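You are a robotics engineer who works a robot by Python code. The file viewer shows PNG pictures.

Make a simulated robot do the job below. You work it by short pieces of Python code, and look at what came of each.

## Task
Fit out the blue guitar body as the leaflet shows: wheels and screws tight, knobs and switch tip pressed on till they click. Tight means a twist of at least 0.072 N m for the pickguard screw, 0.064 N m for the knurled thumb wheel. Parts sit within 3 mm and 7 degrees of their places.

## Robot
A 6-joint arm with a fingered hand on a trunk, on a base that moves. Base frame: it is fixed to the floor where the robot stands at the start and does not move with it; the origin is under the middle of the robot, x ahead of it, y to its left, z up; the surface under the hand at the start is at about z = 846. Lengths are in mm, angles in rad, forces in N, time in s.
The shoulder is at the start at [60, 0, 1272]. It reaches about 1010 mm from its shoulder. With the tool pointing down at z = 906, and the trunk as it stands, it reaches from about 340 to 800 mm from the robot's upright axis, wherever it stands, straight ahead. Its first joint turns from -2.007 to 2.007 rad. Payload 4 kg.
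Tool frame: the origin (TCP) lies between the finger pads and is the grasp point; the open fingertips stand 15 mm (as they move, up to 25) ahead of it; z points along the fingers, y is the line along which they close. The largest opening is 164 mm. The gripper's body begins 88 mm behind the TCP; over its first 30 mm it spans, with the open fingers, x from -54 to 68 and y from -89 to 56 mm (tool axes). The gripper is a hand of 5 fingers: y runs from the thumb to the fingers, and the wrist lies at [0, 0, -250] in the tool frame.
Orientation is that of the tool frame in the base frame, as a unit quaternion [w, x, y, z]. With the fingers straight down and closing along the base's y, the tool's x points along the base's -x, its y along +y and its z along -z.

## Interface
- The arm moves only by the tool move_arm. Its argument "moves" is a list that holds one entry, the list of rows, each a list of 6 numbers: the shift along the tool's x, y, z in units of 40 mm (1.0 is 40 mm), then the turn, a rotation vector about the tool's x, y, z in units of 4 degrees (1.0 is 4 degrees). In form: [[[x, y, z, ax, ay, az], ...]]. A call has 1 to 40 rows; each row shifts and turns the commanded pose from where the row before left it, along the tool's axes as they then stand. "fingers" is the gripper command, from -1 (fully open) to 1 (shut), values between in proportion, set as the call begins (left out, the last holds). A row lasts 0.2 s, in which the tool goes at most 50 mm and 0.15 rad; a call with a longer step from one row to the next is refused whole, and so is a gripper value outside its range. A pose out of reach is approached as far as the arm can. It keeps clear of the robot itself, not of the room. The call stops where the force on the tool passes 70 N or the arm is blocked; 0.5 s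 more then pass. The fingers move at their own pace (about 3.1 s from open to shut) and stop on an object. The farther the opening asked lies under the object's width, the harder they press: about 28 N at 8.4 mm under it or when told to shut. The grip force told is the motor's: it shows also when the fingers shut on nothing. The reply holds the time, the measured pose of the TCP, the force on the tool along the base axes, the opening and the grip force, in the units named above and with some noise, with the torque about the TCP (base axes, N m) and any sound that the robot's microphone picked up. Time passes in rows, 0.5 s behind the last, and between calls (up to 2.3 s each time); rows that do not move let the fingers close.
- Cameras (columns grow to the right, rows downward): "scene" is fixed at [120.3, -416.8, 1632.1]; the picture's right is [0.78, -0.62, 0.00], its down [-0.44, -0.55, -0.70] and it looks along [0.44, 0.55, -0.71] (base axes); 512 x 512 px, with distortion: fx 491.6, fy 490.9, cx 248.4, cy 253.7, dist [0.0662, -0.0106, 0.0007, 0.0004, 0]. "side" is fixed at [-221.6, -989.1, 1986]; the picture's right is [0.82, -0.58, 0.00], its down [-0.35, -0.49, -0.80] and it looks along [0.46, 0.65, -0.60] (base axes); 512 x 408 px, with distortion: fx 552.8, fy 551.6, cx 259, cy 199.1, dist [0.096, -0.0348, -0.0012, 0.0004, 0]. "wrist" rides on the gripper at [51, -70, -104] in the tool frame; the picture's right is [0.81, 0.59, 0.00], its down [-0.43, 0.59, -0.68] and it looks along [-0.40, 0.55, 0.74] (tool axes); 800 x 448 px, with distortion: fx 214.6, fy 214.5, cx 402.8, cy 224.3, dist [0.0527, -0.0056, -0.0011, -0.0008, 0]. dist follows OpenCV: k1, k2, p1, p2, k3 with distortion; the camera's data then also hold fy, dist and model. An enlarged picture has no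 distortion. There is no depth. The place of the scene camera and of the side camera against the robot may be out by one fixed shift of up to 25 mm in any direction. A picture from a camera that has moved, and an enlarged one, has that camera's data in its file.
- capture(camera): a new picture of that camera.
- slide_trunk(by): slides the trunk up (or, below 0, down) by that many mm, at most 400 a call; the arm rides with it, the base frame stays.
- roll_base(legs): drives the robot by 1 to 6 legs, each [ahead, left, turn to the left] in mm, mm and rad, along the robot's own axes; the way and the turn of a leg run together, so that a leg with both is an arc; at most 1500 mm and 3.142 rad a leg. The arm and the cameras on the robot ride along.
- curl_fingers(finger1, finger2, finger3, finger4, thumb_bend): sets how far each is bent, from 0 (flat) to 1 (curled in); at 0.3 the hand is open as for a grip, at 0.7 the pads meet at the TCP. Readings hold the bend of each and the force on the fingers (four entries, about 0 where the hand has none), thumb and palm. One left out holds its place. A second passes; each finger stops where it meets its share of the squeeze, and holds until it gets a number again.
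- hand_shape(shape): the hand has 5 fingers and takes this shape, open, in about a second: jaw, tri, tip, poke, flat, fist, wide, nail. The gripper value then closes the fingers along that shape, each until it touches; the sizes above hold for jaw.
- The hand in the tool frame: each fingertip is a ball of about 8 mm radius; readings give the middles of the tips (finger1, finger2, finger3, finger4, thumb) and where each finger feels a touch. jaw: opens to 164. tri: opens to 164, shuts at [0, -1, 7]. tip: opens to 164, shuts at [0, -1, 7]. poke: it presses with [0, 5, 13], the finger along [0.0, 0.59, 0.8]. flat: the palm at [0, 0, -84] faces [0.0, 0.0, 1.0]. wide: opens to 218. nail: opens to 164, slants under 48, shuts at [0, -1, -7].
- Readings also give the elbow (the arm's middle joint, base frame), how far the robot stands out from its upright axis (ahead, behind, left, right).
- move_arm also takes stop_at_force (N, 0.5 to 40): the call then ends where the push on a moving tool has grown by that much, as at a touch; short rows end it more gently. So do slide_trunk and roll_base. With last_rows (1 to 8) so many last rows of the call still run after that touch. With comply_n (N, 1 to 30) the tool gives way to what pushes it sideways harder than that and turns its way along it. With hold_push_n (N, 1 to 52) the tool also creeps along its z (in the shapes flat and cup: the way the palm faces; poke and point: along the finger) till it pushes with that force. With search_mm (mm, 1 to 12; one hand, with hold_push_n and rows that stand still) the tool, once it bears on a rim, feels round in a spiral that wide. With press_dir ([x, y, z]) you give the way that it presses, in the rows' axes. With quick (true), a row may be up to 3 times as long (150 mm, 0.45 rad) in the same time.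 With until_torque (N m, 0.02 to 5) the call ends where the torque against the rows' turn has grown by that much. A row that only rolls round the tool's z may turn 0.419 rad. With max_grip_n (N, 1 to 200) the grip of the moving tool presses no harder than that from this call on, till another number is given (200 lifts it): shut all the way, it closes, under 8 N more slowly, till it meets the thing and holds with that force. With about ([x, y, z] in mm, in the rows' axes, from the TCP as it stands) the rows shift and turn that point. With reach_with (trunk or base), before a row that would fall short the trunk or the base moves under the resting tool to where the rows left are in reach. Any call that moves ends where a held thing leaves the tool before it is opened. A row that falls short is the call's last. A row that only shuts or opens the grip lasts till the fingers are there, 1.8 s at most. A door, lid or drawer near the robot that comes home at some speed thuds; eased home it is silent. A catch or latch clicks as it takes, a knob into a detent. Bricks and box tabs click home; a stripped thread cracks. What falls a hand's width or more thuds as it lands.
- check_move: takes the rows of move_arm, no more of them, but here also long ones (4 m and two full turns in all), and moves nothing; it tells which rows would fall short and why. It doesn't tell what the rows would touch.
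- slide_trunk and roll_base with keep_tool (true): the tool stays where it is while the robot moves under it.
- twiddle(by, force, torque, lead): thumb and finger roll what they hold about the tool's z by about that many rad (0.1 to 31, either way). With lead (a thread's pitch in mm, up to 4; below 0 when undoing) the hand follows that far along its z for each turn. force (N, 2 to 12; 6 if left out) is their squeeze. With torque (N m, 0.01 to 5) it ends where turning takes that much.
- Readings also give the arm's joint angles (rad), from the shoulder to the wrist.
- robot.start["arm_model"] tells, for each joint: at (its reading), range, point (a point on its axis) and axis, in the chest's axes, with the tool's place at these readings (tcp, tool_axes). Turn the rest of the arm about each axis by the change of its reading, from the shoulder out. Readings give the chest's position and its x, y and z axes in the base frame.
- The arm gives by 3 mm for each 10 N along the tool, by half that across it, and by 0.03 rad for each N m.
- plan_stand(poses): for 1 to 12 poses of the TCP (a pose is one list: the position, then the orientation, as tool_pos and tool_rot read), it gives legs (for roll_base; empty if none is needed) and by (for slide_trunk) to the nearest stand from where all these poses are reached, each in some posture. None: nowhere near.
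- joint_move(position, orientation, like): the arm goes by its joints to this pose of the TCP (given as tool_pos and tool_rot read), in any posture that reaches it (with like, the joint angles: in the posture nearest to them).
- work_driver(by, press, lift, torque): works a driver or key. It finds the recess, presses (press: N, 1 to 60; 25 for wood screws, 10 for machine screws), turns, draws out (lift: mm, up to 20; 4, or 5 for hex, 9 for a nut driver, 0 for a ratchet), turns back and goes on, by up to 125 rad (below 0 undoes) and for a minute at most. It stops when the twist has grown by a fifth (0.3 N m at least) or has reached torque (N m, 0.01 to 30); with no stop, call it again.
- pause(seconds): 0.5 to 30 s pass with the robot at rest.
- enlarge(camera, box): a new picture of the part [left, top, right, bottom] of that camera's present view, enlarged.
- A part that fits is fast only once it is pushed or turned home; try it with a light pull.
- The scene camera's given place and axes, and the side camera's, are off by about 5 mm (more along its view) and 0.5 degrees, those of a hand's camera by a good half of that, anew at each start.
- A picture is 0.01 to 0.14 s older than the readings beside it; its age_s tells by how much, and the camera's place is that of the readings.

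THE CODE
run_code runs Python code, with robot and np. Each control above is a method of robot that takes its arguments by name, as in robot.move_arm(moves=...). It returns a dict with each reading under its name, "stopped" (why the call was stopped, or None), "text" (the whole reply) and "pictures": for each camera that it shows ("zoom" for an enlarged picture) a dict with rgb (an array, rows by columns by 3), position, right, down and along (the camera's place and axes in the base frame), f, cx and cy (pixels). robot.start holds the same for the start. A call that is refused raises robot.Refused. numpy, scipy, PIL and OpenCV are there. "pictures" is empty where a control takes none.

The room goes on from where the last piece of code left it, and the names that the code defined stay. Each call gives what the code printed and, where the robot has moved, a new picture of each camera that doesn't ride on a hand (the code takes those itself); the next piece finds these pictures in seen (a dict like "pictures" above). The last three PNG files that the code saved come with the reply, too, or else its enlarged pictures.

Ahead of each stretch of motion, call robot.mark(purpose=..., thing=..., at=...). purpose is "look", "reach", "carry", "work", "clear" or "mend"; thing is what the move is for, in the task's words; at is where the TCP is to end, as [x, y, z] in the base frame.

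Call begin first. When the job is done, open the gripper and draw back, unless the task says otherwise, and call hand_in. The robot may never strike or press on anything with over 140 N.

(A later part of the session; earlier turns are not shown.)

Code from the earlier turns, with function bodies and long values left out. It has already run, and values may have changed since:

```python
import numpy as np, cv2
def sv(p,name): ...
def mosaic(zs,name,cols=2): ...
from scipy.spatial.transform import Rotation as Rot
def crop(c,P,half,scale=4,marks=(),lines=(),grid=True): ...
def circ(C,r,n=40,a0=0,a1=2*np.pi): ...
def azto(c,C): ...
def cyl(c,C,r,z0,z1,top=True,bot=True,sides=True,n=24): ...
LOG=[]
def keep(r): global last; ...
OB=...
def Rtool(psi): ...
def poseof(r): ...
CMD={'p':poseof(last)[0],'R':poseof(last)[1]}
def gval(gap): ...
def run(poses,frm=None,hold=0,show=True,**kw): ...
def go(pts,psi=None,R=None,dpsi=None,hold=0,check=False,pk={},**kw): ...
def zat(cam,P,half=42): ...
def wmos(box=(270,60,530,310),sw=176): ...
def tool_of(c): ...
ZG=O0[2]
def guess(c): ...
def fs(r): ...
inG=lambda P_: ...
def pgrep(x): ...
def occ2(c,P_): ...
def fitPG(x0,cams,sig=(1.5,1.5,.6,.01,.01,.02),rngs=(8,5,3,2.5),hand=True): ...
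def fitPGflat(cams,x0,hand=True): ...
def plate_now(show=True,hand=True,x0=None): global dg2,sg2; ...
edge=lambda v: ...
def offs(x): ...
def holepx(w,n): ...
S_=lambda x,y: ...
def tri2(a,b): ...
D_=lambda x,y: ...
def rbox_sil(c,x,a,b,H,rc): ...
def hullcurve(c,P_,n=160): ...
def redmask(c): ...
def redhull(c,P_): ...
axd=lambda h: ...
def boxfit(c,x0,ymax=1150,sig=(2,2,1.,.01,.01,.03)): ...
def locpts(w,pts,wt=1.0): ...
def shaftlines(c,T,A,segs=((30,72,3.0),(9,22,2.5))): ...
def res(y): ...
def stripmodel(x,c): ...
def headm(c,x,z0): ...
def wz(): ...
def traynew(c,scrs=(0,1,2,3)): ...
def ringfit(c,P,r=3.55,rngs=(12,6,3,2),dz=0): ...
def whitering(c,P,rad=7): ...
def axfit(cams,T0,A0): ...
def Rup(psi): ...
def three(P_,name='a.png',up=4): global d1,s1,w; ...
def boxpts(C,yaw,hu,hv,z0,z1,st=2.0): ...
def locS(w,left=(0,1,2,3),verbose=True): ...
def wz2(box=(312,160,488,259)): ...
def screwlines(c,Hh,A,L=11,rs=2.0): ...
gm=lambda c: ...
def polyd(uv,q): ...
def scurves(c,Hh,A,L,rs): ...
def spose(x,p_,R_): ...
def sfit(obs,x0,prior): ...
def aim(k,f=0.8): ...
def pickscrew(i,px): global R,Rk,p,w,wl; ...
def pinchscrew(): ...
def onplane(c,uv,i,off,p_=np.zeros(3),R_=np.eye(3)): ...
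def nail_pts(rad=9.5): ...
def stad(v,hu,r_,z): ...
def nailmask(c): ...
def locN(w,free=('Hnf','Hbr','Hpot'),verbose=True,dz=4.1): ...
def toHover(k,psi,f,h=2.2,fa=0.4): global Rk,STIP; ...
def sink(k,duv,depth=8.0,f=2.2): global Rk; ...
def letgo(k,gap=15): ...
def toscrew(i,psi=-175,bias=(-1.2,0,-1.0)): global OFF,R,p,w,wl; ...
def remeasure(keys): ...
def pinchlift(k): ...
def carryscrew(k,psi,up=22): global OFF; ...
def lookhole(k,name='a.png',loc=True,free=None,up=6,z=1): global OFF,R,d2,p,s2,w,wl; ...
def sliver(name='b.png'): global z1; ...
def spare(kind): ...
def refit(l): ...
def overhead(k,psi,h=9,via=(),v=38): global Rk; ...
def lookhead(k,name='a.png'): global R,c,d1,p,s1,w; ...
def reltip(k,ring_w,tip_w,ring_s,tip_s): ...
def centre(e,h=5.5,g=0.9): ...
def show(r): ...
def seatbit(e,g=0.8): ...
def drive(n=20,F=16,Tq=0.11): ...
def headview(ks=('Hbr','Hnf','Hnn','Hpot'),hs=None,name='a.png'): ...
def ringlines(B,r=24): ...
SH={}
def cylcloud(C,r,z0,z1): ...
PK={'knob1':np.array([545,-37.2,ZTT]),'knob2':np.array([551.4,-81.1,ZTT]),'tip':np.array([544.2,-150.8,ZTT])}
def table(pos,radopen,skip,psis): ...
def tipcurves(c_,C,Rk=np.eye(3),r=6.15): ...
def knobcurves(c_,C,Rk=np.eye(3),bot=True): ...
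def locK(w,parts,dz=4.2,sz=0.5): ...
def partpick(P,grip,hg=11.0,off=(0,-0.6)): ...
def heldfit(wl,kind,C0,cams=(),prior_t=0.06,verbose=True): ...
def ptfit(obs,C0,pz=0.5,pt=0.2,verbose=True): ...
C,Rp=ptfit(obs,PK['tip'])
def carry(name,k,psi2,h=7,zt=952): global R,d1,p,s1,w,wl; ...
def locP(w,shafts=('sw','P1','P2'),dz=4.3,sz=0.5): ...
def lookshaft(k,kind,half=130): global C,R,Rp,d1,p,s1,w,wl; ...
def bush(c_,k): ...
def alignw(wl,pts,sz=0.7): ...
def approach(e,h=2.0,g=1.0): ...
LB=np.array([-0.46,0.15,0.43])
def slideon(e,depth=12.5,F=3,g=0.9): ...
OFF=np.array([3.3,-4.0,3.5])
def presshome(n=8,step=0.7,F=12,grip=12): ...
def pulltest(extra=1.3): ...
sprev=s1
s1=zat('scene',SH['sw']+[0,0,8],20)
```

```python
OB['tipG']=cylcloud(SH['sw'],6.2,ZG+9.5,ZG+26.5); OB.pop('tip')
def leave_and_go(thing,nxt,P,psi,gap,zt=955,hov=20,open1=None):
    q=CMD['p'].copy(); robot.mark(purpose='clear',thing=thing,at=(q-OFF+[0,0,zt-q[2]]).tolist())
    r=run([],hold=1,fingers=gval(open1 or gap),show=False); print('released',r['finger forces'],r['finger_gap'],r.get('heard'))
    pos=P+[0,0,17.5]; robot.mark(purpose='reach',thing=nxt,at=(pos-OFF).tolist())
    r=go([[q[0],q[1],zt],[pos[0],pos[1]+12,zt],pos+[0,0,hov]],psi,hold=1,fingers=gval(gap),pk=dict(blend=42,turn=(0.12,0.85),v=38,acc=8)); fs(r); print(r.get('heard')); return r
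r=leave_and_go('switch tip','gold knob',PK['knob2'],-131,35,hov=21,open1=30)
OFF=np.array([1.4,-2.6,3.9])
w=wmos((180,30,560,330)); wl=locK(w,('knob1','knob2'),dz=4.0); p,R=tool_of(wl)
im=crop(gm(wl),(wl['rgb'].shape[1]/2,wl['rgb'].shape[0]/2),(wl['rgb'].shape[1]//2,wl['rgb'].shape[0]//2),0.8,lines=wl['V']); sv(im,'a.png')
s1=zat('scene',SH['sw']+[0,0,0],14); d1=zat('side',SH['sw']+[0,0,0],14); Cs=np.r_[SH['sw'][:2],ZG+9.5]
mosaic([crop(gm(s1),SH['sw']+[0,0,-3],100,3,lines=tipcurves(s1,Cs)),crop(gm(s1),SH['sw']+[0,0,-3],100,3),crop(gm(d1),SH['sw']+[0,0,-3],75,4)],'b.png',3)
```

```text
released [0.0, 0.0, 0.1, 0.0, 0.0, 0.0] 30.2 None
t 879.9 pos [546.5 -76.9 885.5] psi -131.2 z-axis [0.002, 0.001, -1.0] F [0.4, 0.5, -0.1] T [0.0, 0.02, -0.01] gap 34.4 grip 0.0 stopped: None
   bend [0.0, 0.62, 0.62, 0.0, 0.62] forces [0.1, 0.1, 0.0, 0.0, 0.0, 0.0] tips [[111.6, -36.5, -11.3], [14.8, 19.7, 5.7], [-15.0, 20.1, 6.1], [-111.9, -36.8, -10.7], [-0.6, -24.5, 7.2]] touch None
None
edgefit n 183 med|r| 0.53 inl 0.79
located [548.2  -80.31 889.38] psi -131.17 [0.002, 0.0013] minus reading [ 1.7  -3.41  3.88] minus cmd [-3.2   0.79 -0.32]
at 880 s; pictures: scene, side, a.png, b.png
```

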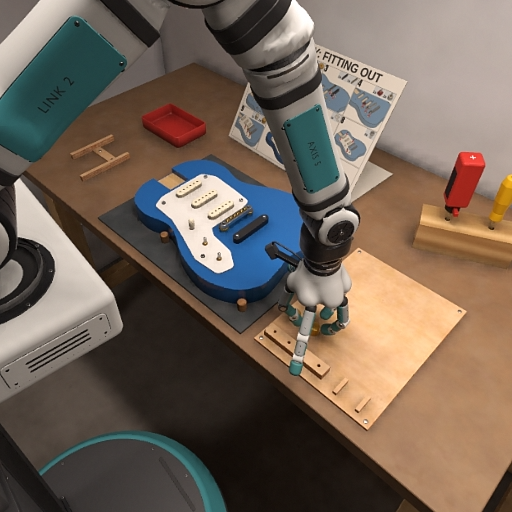

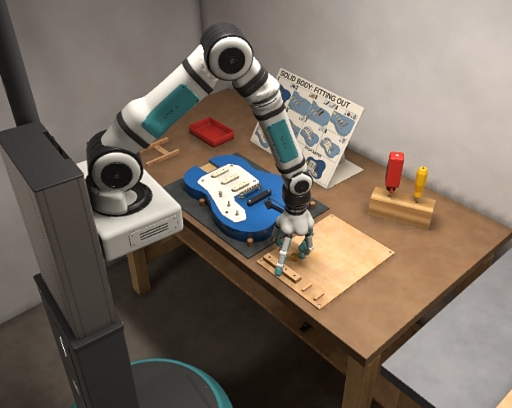

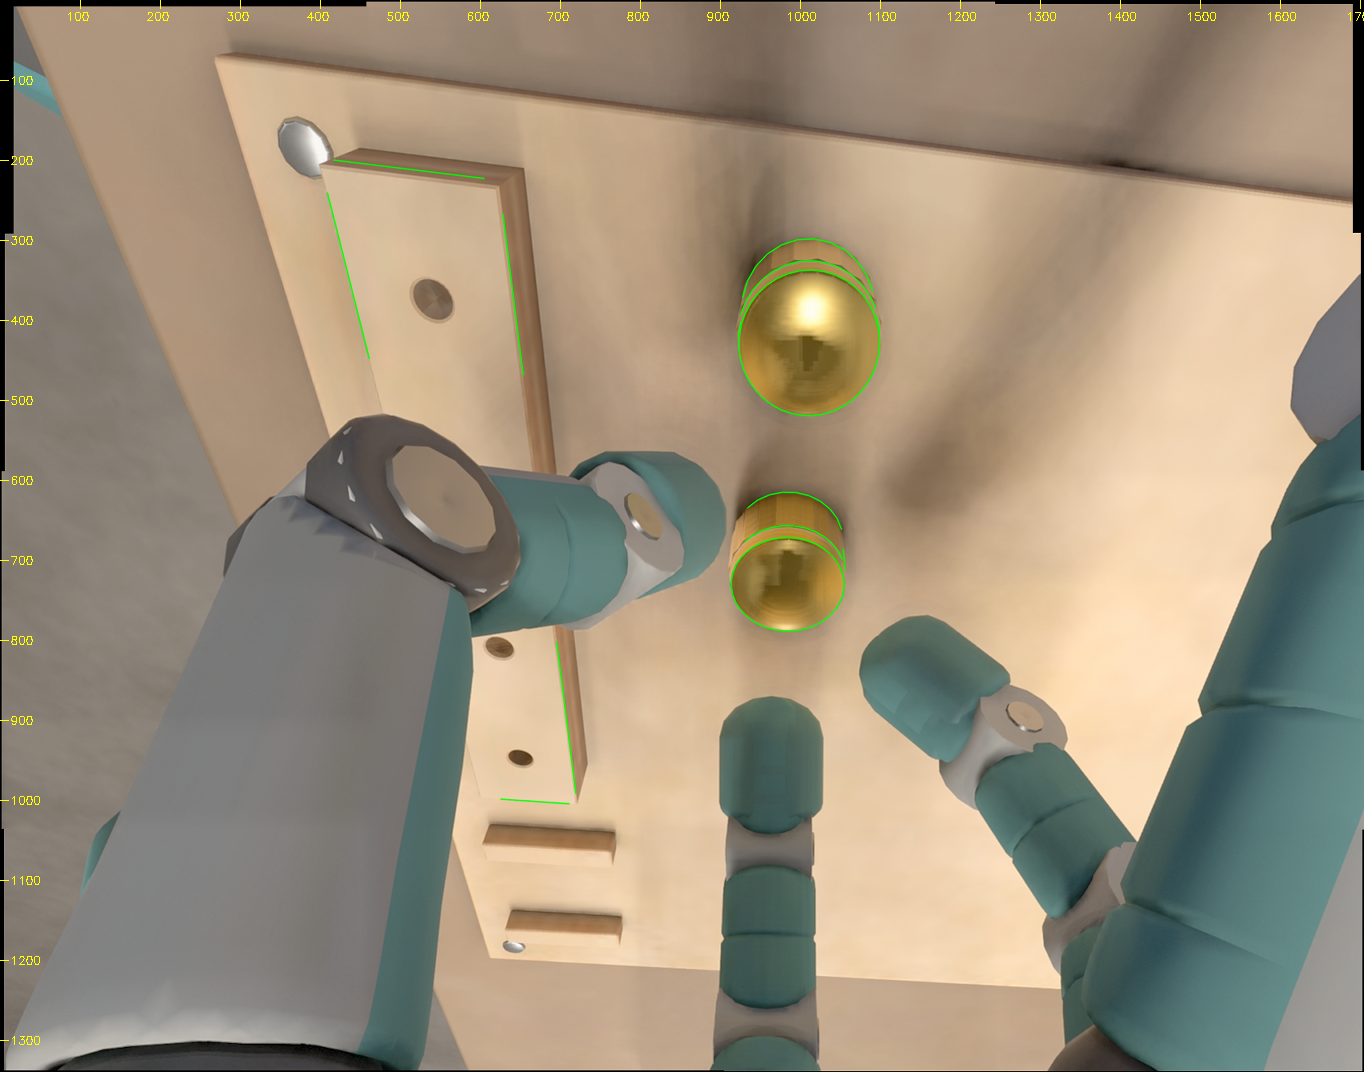

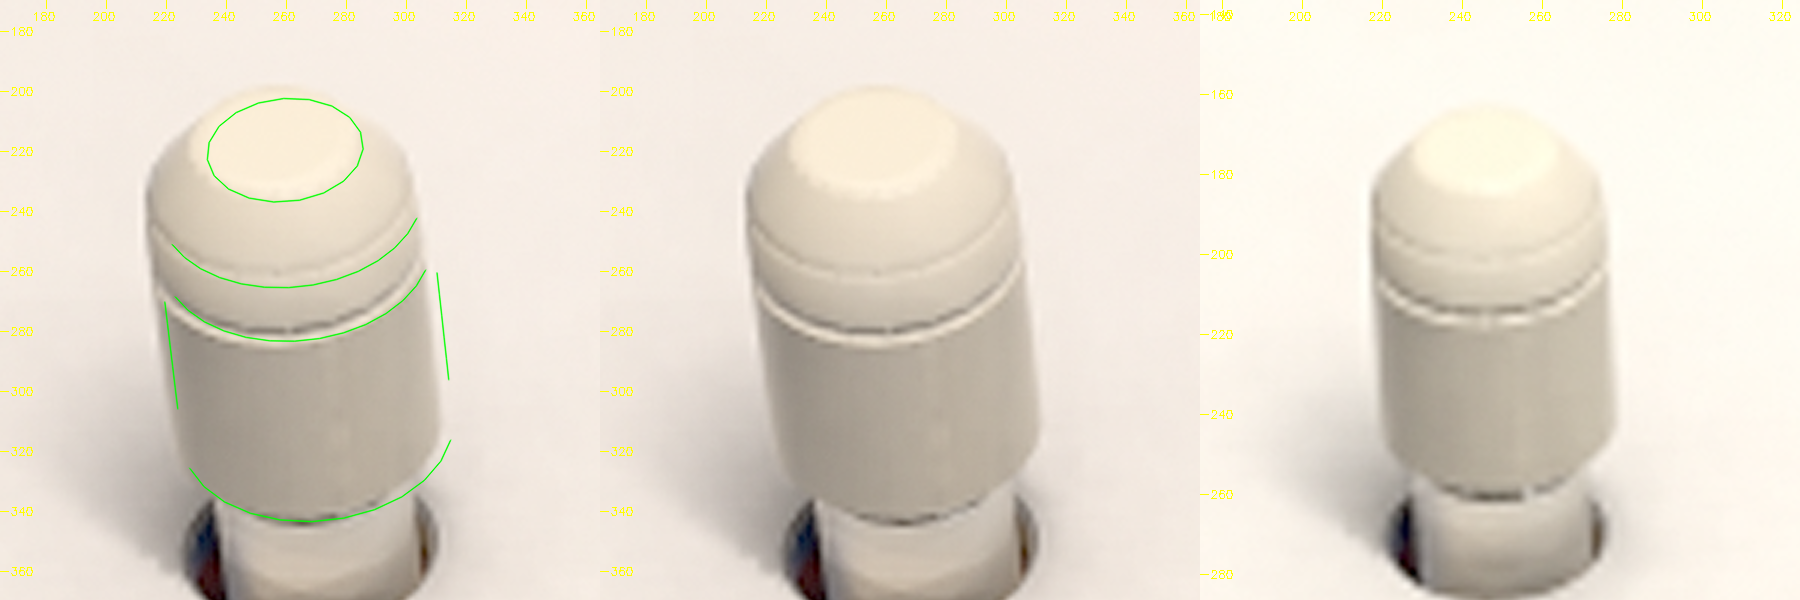

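```python
r=partpick(PK['knob2'],7,hg=10.8,off=(0,-0.3))
w=wmos((180,30,560,330)); wl=locK(w,('knob1','knob2'),dz=3.8); p,R=tool_of(wl); e=R.T@(PK['knob2']+[0,0,10.8]-p); print('part in tool',e)
if np.linalg.norm(e[:2])<1.5 and not r['stopped']:
    r=run([],hold=4,fingers=1,max_grip_n=7); fs(r); print(r.get('mean force'))
    w=wmos((180,30,560,330)); wl=locK(w,('knob1',),dz=3.8); p,R=tool_of(wl)
s1=zat('scene',PK['knob2']+[0,0,14],22); d1=zat('side',PK['knob2']+[0,0,14],20); Cq=PK['knob2']
mosaic([crop(gm(wl),Cq+[0,0,10],130,3,lines=knobcurves(wl,Cq)),crop(gm(s1),Cq+[0,0,10],130,3,lines=knobcurves(s1,Cq)),crop(gm(wl),Cq+[0,0,10],130,3),crop(gm(s1),Cq+[0,0,10],130,3)],'a.png',2)
```

```text
t 881.5 pos [550.4 -78.1 865.3] psi -131.2 z-axis [0.002, 0.001, -1.0] F [0.0, -0.7, 0.3] T [0.01, 0.01, 0.05] gap 34.4 grip 0.0 stopped: None
edgefit n 172 med|r| 0.67 inl 0.67
located [551.56 -81.44 868.49] psi -131.16 [0.0013, 0.001] minus reading [ 1.16 -3.34  3.19] minus cmd [-0.07 -0.14 -0.01]
part in tool [ 0.14 -0.34  6.49]
t 883.6 pos [550.5 -78.1 865.3] psi -131.2 z-axis [0.002, 0.001, -1.0] F [0.6, -0.1, -0.6] T [0.03, -0.01, -0.01] gap 18.4 grip 7.5 stopped: None
   bend [0.23, 0.65, 0.65, 0.23, 0.66] forces [0.0, 3.7, 4.1, 0.1, 6.2, 0.0] tips [[93.5, -29.2, 3.6], [11.5, 14.8, 6.3], [-10.0, 14.4, 6.9], [-93.9, -30.6, 2.2], [0.3, -15.5, 5.9]] touch [None, [7.0, 11.6, 6.4], [-5.5, 9.2, 5.8], None, [-1.2, -8.9, 4.8]]
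[-0.05, 0.05, 0.08]
edgefit n 117 med|r| 0.62 inl 0.73
located [551.16 -81.55 868.7 ] psi -131.77 [0.0024, -0.0] minus reading [ 0.66 -3.45  3.4 ] minus cmd [-0.46 -0.26  0.2 ]
at 884 s; pictures: scene, side, a.png
```

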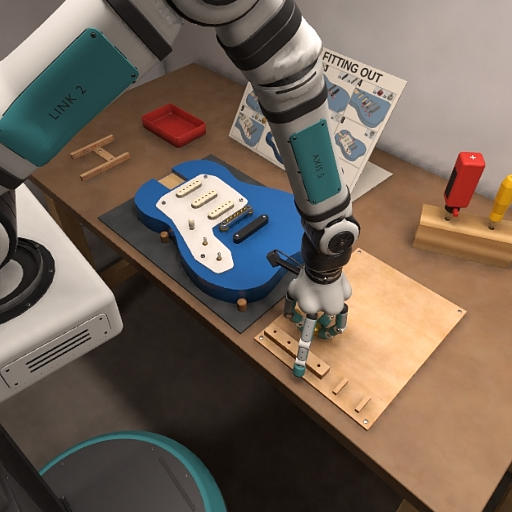

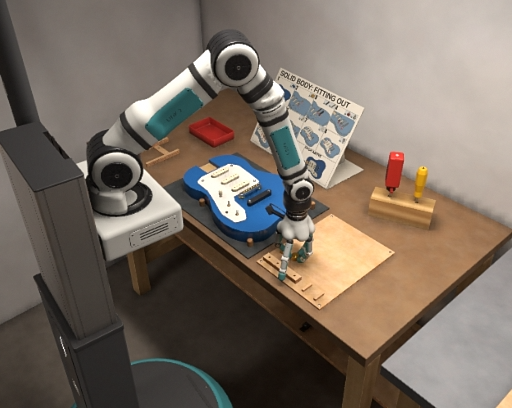

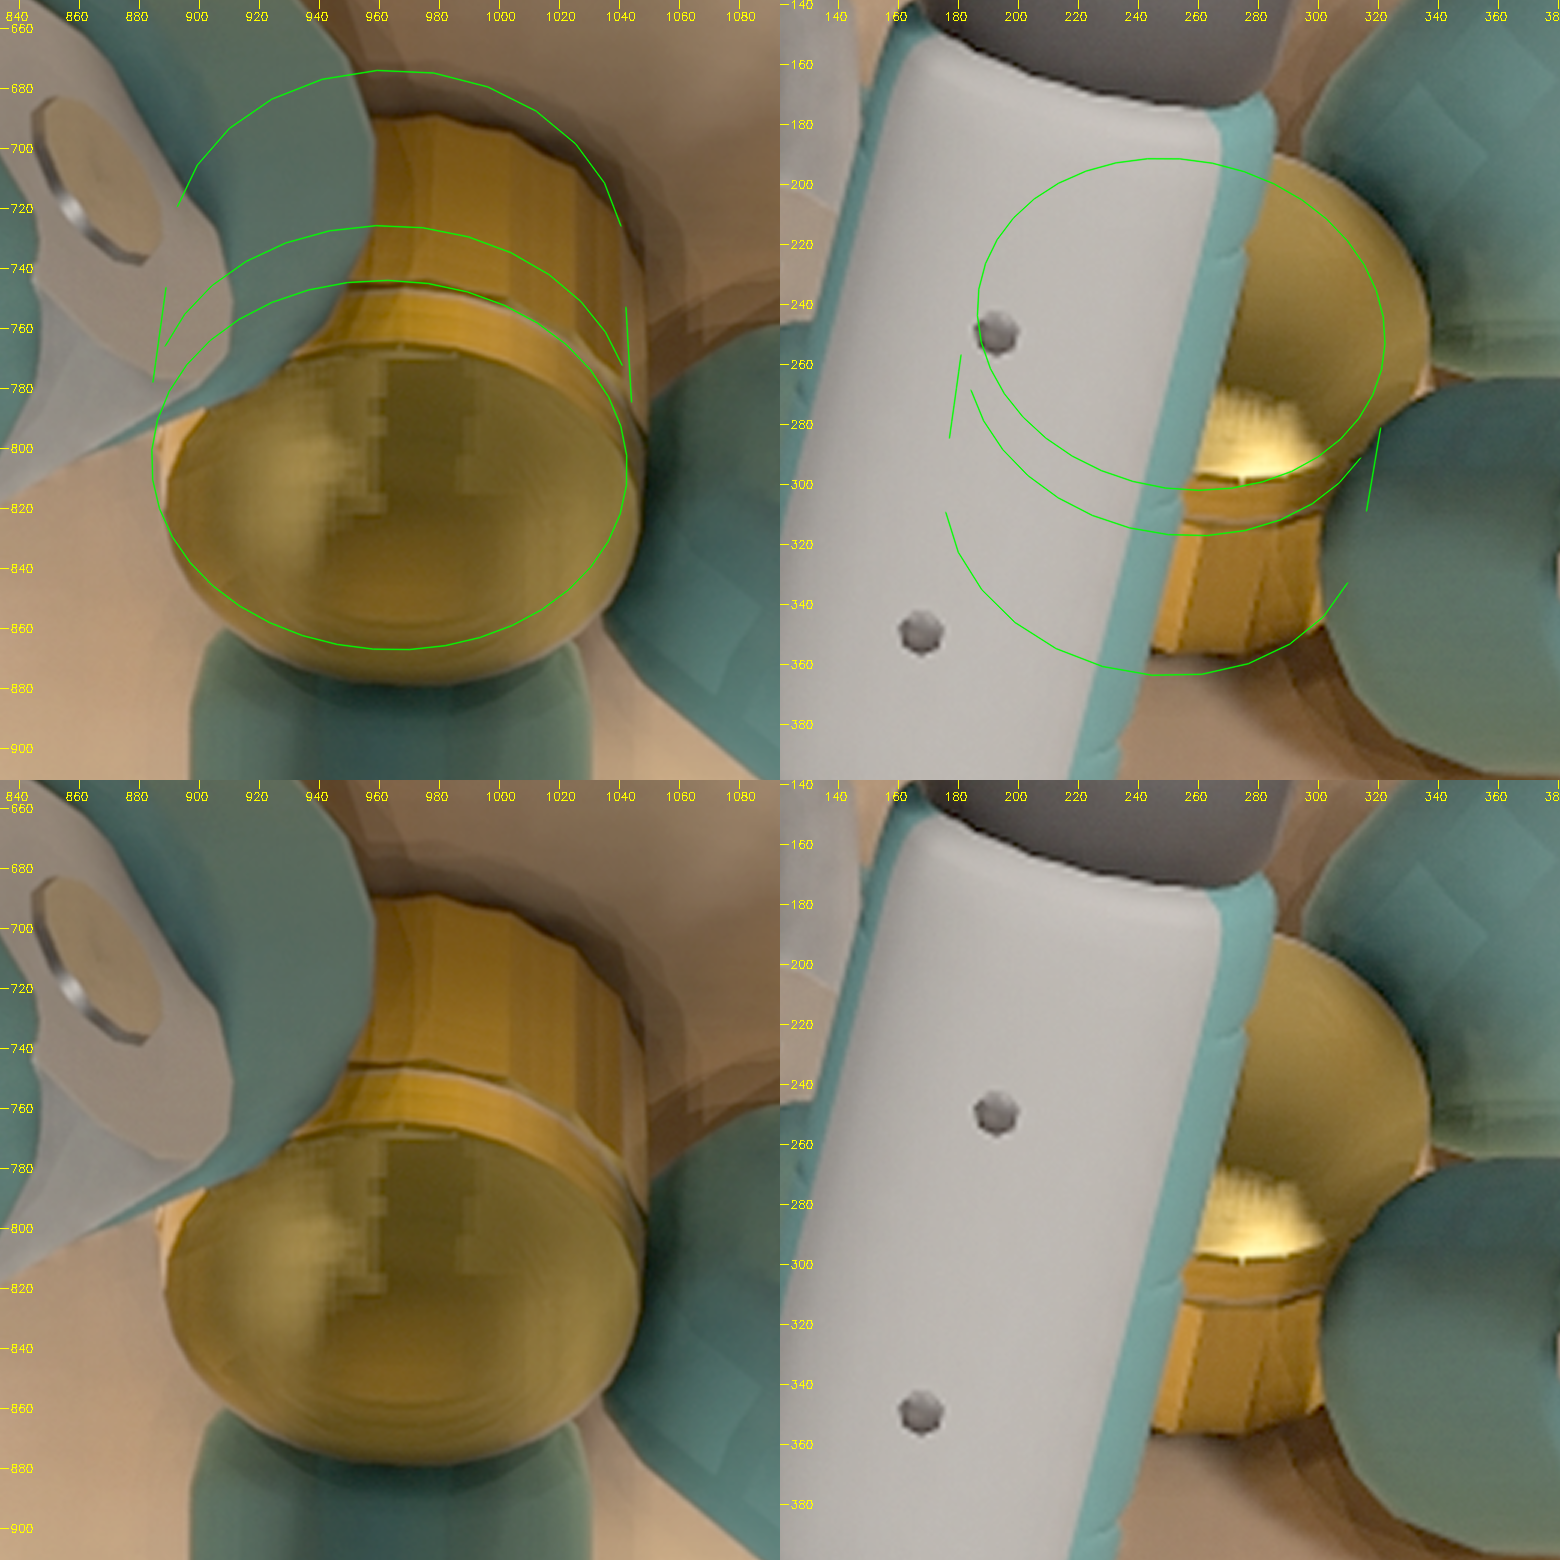

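```python
obs=[(wl,16.2,10.75,q_) for q_ in ((967,765.5),(1010,774),(1037,795),(1046.5,822),(1030,857),(968,879),(910,861),(889,822),(902,789))]+[(wl,12.6,11.1,q_) for q_ in ((967,746),(1000,750),(1030,767))]+[(wl,0,11.2,q_) for q_ in ((970,689),(1000,694),(1025,708))]+[(s1,16.2,10.75,q_) for q_ in ((290,192),(320,212),(337,250),(300,293),(275,298.5))]+[(s1,0,11.2,q_) for q_ in ((255,356),(285,355))]+[(s1,12.6,11.1,(275,313))]
C,Rp=ptfit(obs,PK['knob2']+[0,0,1.5],pz=1); print('bottom',C-PK['knob2'],'tilt',np.degrees(Rp[:2,2]),'in tool',R.T@(C-p),R.T@Rp[:,2])
```

```text
res [-0.2  0.3 -0.2 -1.3 -2.5 -2.2 -0.8 -0.2  1.1 -0.6  0.4  0.  -1.1 -0.9 -0.7  0.   1.   3.2 -1.  -0.1 -2.2  0.8 -0.3]
bottom [ 0.72 -0.59  1.85] tilt [ 1.07 -2.9 ] in tool [ 0.51  0.77 15.65] [-0.02  0.05 -1.  ]
at 884 s; pictures: none, as the robot has not moved
```

```python
Ct=R.T@(C-p); At=R.T@Rp[:,2]; CMD['p']=p.copy()
def carry(name,k,psi2,h=6,zt=952,ff=(0,0,0),lev=0.8):
    R2=Rtool(psi2); R2=Rot.from_rotvec(np.cross(R2@At,[0,0,1.])*lev).as_matrix()@R2; tgt=SH[k]+[0,0,h]-R2@Ct+ff; q=CMD['p'].copy()
    robot.mark(purpose='carry',thing=name,at=(tgt-OFF-[0,0,h+11]).tolist())
    r=go([[q[0],q[1],zt],[tgt[0]+4,tgt[1]-40,zt+4],tgt],R=R2,hold=1,pk=dict(blend=40,turn=(0.15,0.85),acc=7,v=36)); fs(r); print(r.get('heard'))
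    return r
r=carry('gold knob onto the first pot','P1',-120,ff=np.array([-2.2,0.6,0])); OFF=np.array([3.0,-3.8,3.3]); OB.pop('knob2')
lookshaft('P1','knob',half=150)
```

```text
t 887.8 pos [502.8 202.9 931.6] psi -120.2 z-axis [0.027, -0.031, -0.999] F [-0.7, -0.9, -1.4] T [-0.01, -0.02, -0.02] gap 18.1 grip 7.2 stopped: None
   bend [0.26, 0.65, 0.65, 0.27, 0.66] forces [0.1, 3.5, 4.4, 0.0, 6.1, 0.1] tips [[90.1, -29.1, 5.6], [11.5, 14.8, 6.3], [-10.0, 14.4, 6.9], [-88.8, -28.8, 4.7], [0.3, -15.5, 5.9]] touch [None, [7.4, 9.7, 4.0], [-6.7, 10.6, 6.0], None, [-0.2, -9.8, 5.0]]
None
edgefit n 85 med|r| 0.71 inl 0.66
located [505.95 202.34 935.57] psi -120.31 [0.0273, -0.03] minus reading [ 3.15 -0.56  3.97] minus cmd [2.75 2.97 0.7 ]
bottom - shaft top [0.59 3.66 6.7 ] tilt [ 0.2  -0.88]
at 888 s; pictures: scene, side, a.png
```

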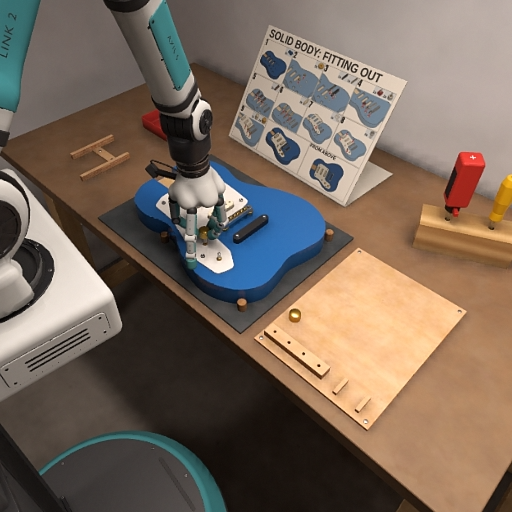

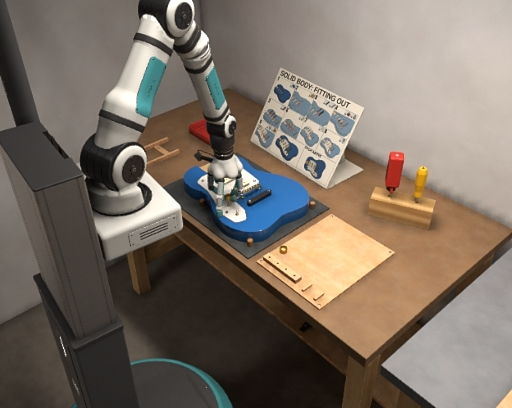

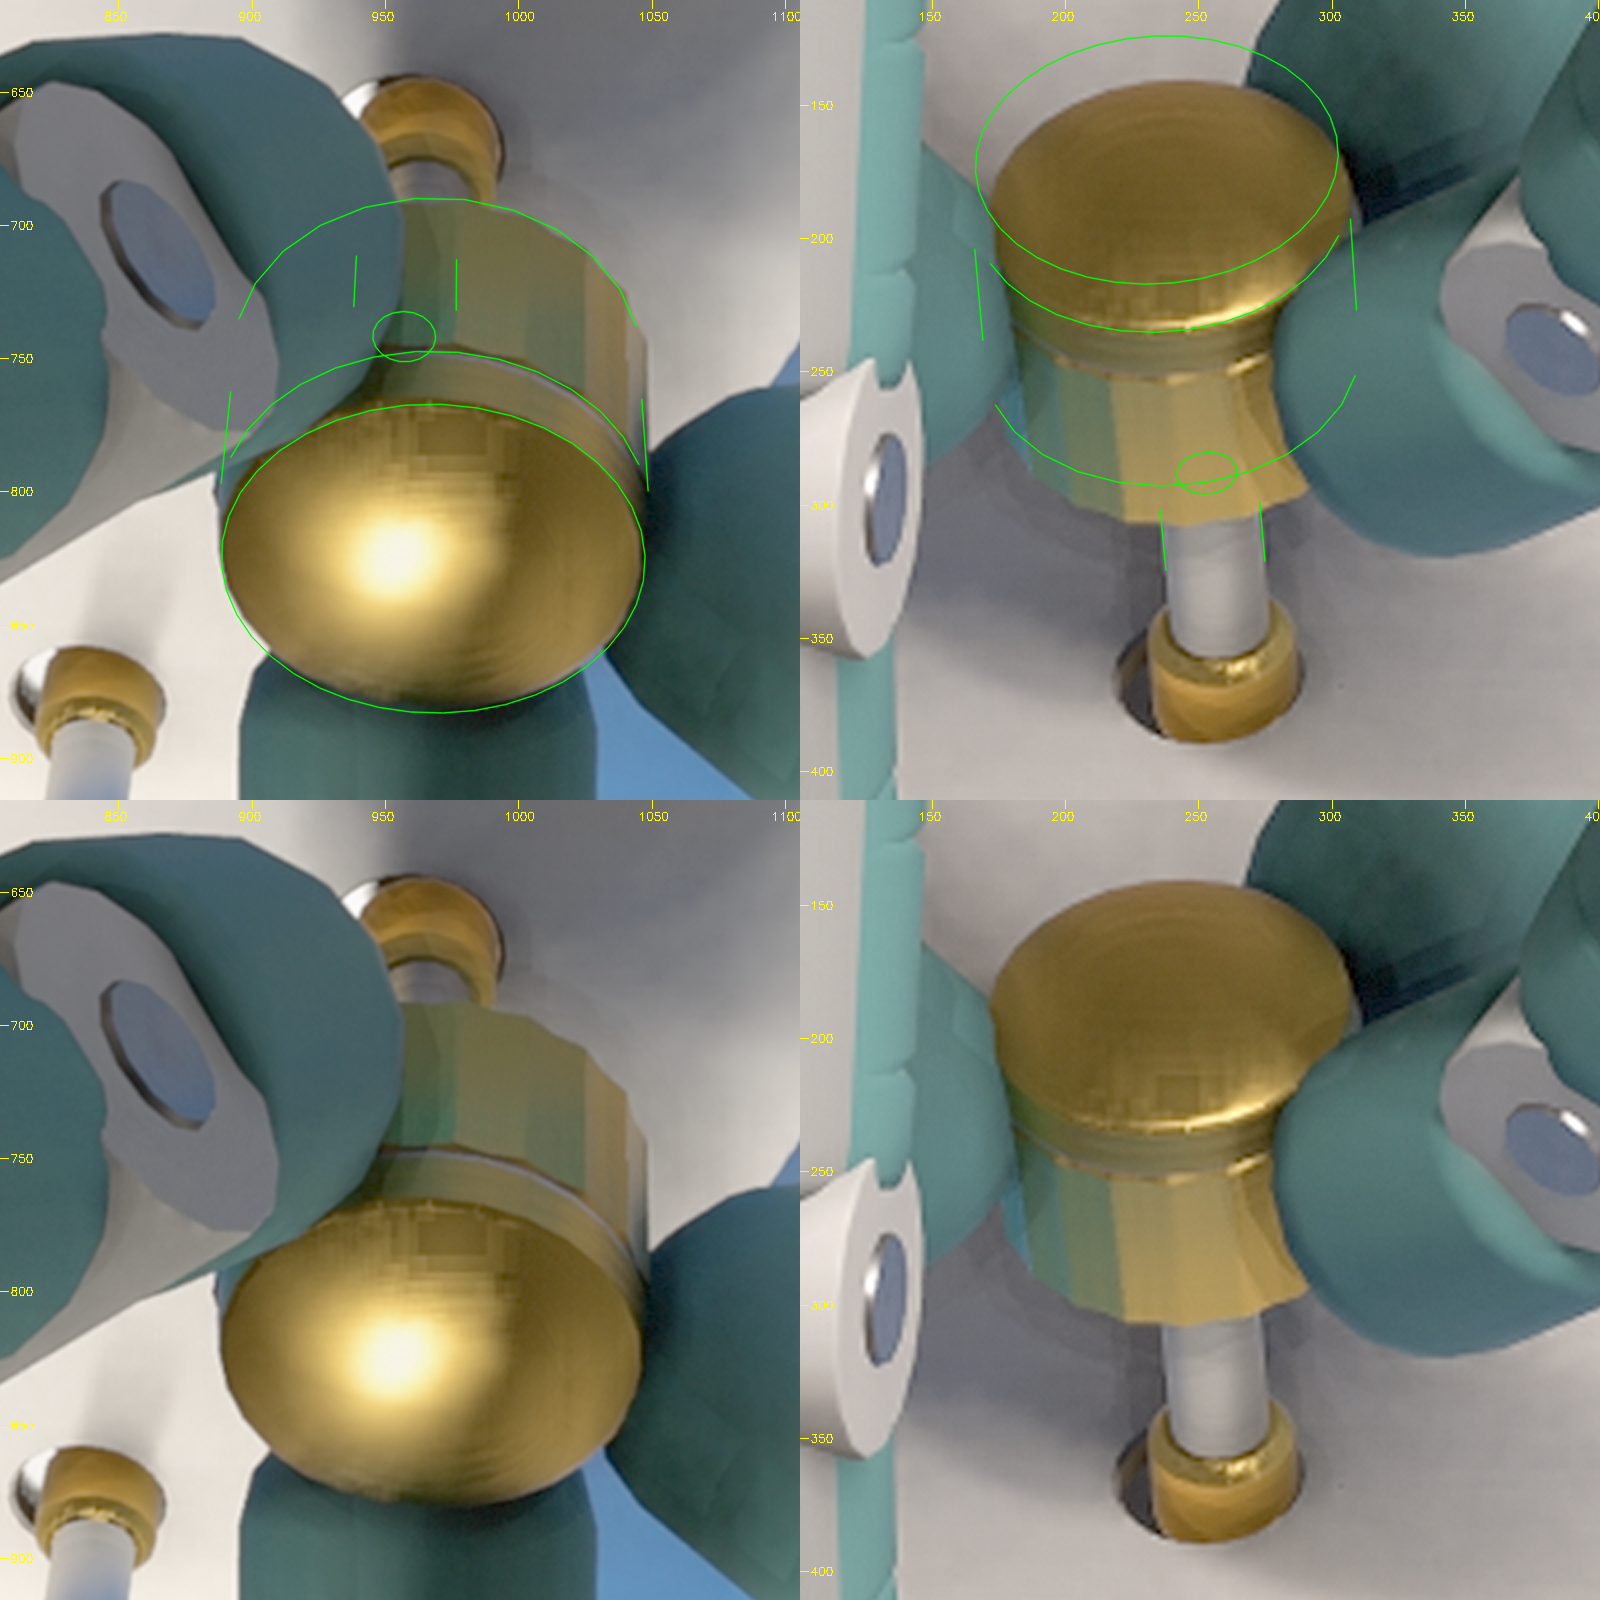

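```python
def potcurves(c_,k,top=True):
    P=SH[k]; a=azto(c_,P); xy=P[:2]
    L=cyl(c_,P,4.45,ZG+2.5,ZG+6.5,top=False,bot=False)+[circ(np.r_[xy,ZG+7.6],3.0,12,a-1.1,a+1.1)]
    if top: L+=cyl(c_,P,2.95,ZG+8,ZG+18.3,top=False,bot=False)+[circ(P-[0,0,1.2],2.9,12,a-1.1,a+1.1),circ(P,1.82,10,a+2.2,a+4.1)]
    return L
c=guess(w); print(tool_of(c)[0])
mosaic([crop(gm(c),SH[k]-[0,0,10],66,6,lines=potcurves(c,k)) for k in ('P1','P2')]+[crop(gm(s1),SH['P1']-[0,0,10],66,6,lines=potcurves(s1,'P1'))]+[crop(gm(c),(c['rgb'].shape[1]/2,c['rgb'].shape[0]/2),(c['rgb'].shape[1]//2,c['rgb'].shape[0]//2),0.42,lines=wl['V'])],'a.png',2)
```

```text
[505.26 199.12 935.05]
at 888 s; pictures: a.png
```

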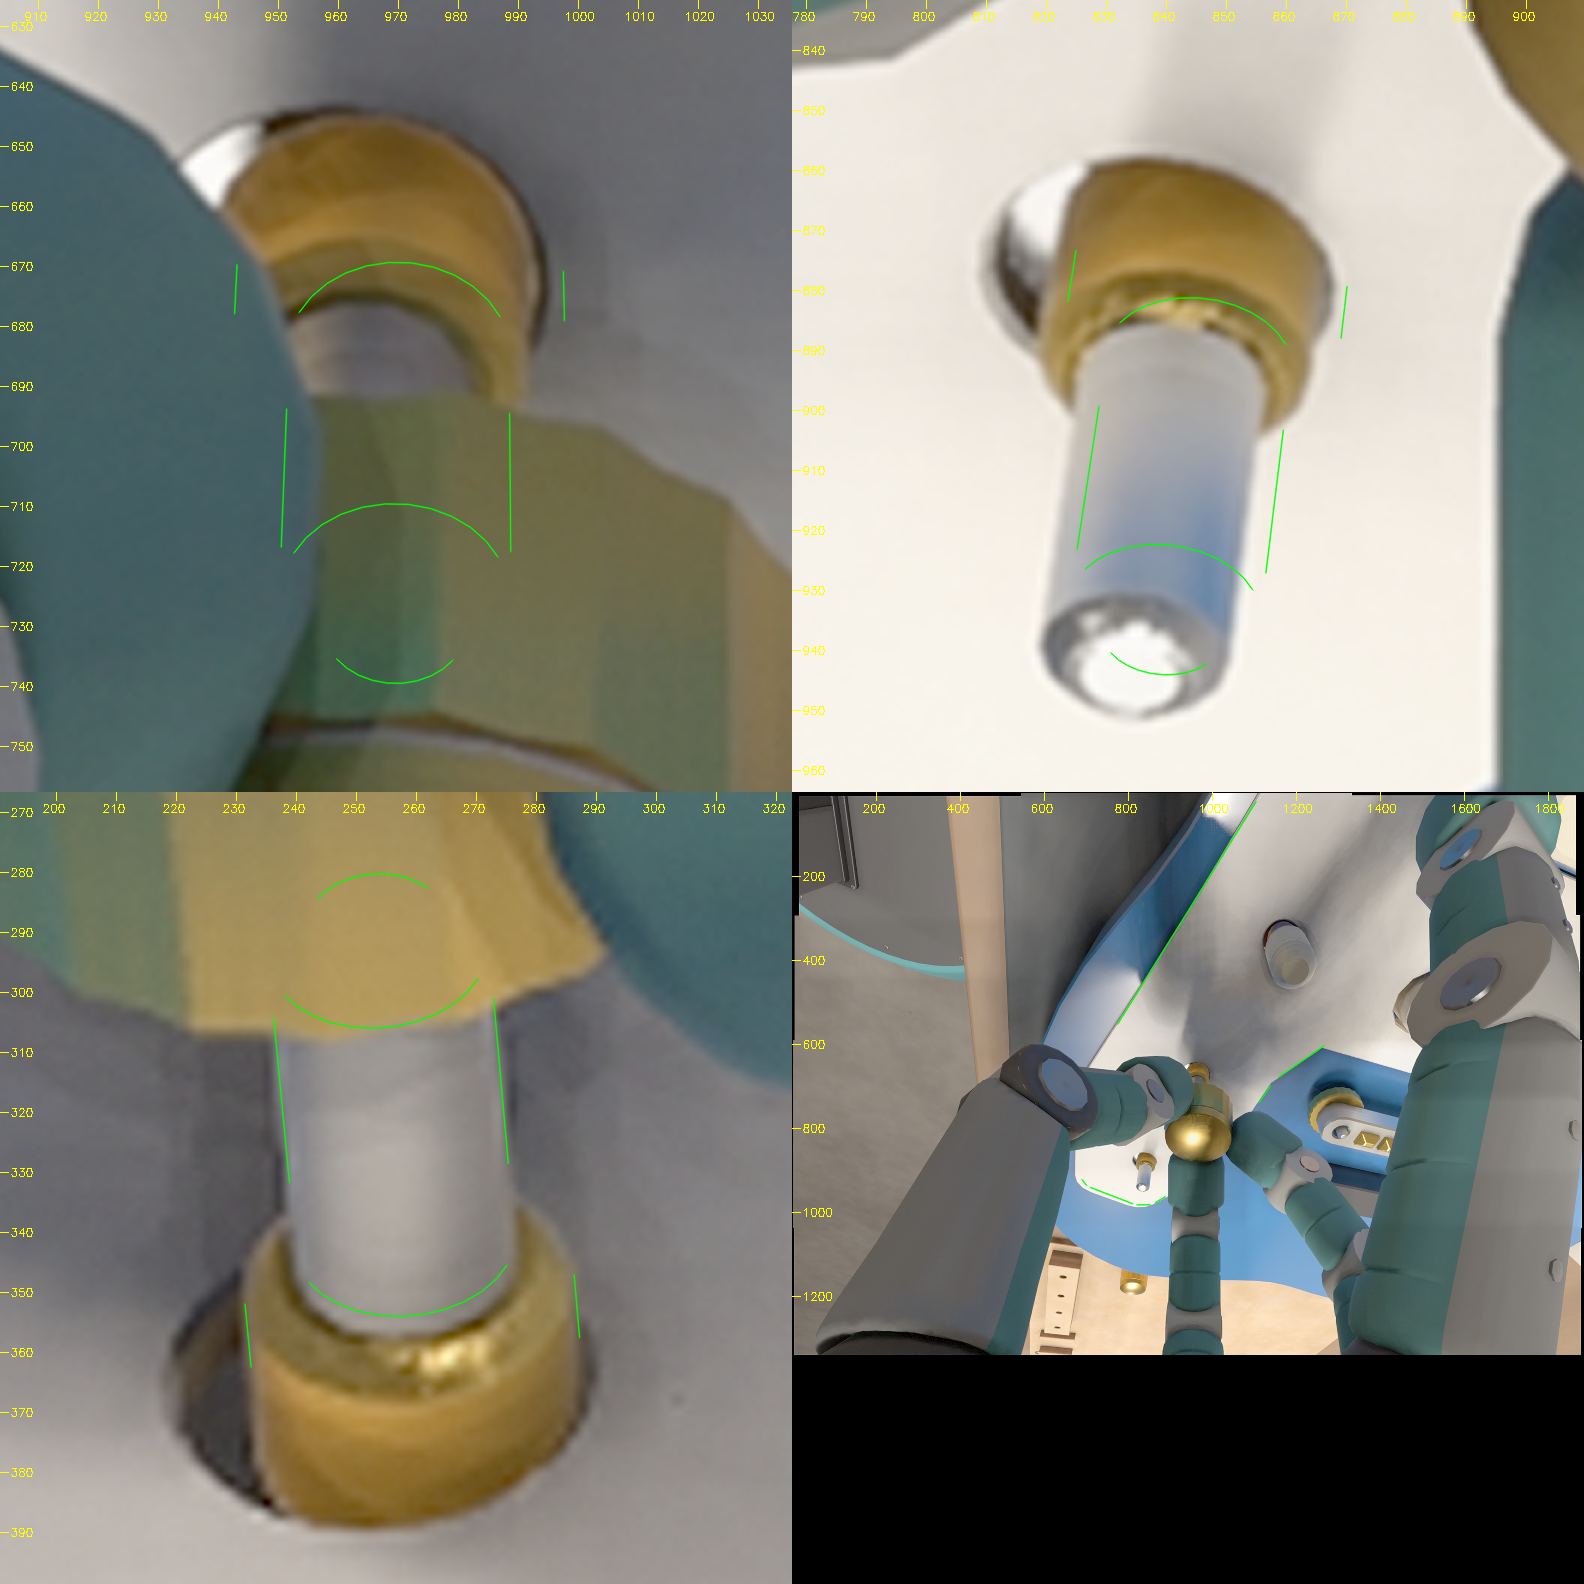

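```python
def potcurves(c_,k,top=True):
    P=SH[k]; a=azto(c_,P); xy=P[:2]
    L=cyl(c_,P,4.4,ZG+2.8,ZG+6,top=False,bot=False)+[circ(np.r_[xy,ZG+6.95],3.0,12,a-1.0,a+1.0)]
    if top: L+=cyl(c_,P,2.95,ZG+8,ZG+18.3,top=False,bot=False)+[circ(P-[0,0,1.2],2.9,12,a-1.1,a+1.1)]
    return L
def basepx(c_,k):
    a=azto(c_,SH[k]); return np.r_[SH[k][:2]+3*np.array([np.cos(a),np.sin(a)]),ZG+6.95]
wl=alignw(c,[(basepx(c,'P1'),(965,676)),(SH['P2'],(834,944.3)),(basepx(c,'P2'),(841,885.5))],sz=1.5); p,R=tool_of(wl); print(p,p-poseof(last)[0])
obs=[(wl,16.2,10.75,q_) for q_ in ((967,765.5),(1010,774),(1037,795),(1046.5,822),(889,822),(902,789))]+[(wl,12.6,11.1,q_) for q_ in ((967,746),(1000,750),(1030,767))]+[(wl,0,11.2,q_) for q_ in ((970,691),(1003,696),(1025,708))]+[(s1,16.2,10.75,q_) for q_ in ((172,187),(200,151.5),(240,141),(285,151),(307,182),(236,234.5),(200,227))]+[(s1,0,11.2,q_) for q_ in ((203,300),(222,306),(246,307),(270,302.5),(290,295.5))]+[(s1,12.6,11.1,(238,250.5))]
C,Rp=ptfit(obs,p+R@Ct,pz=2); print('bottom-shaft',C-SH['P1'],'tilt',np.degrees(Rp[:2,2]),'in tool',R.T@(C-p),R.T@Rp[:,2])
mosaic([crop(gm(z_),SH['P1']+[0,0,6],150,2.66,lines=knobcurves(z_,C,Rp)+potcurves(z_,'P1')) for z_ in (wl,s1)],'a.png',2)
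```

```text
shift [ 0.47  1.39 -0.79] res [-0.9 -0.5 -0.1  0.3  1.2  0.3]
[505.73 200.51 934.27] [ 2.93 -2.39  2.67]
res [-1.1  0.3  0.8  0.3 -1.2 -0.3 -1.1  0.5  0.9 -2.3 -0.5  0.6  0.6 -0.7 -1.4 -1.8 -1.5  1.7  1.5  0.7 -0.1 -1.3 -2.1 -0.8 -0.3]
bottom-shaft [0.43 1.57 4.91] tilt [-0.37 -0.32] in tool [ 0.32  0.94 16.15] [-0.02  0.04 -1.  ]
at 888 s; pictures: a.png
```

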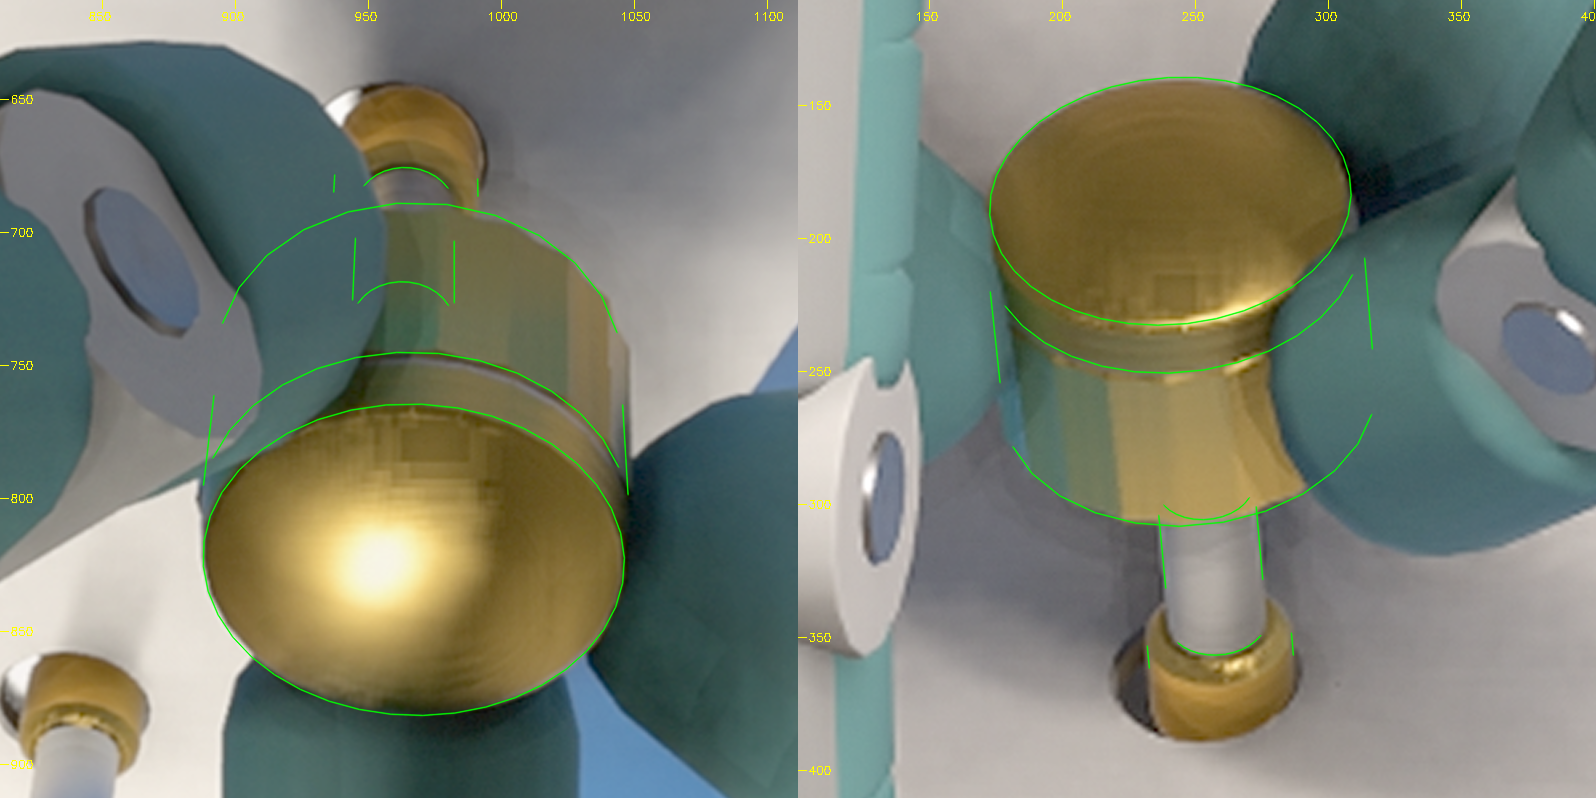

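```python
Ct=R.T@(C-p); At=R.T@Rp[:,2]; CMD['p']=p.copy(); OFF=p-poseof(last)[0]; z_before=last['tool_pos'][2]; e=C-SH['P1']
r=slideon(e,depth=14,g=0.85); print('depth on shaft',z_before-r['tool_pos'][2]-e[2],r.get('heard'))
s1=zat('scene',SH['P1']+[0,0,0],20); w=wz2(); c=guess(w); Cs=np.r_[SH['P1'][:2],ZG+7]
mosaic([crop(gm(c),SH['P1']+[0,0,-3],130,3),crop(gm(s1),SH['P1']+[0,0,-3],130,3,lines=knobcurves(s1,Cs))],'a.png',2)
```

```text
t 891.1 pos [503.  202.7 914.7] psi -120.2 z-axis [0.027, -0.031, -0.999] F [-0.9, -0.1, -0.6] T [0.01, 0.02, 0.0] gap 17.6 grip 7.4 stopped: stopped in row 13: the force on the tool changed by as much as was asked; the commanded pose now lies on the row's line, as far along as the tool got
   bend [0.26, 0.66, 0.66, 0.27, 0.67] forces [0.0, 3.3, 4.2, 0.0, 5.3, 0.1] tips [[90.1, -29.1, 5.6], [11.5, 13.8, 5.9], [-10.3, 14.2, 6.5], [-88.8, -28.8, 4.7], [-0.4, -15.6, 7.2]] touch [None, [6.7, 10.1, 5.4], [-6.4, 9.6, 5.9], None, [0.1, -9.9, 5.2]]
[]
depth on shaft 11.991636947341249 snap
at 891 s; pictures: scene, side, a.png
```

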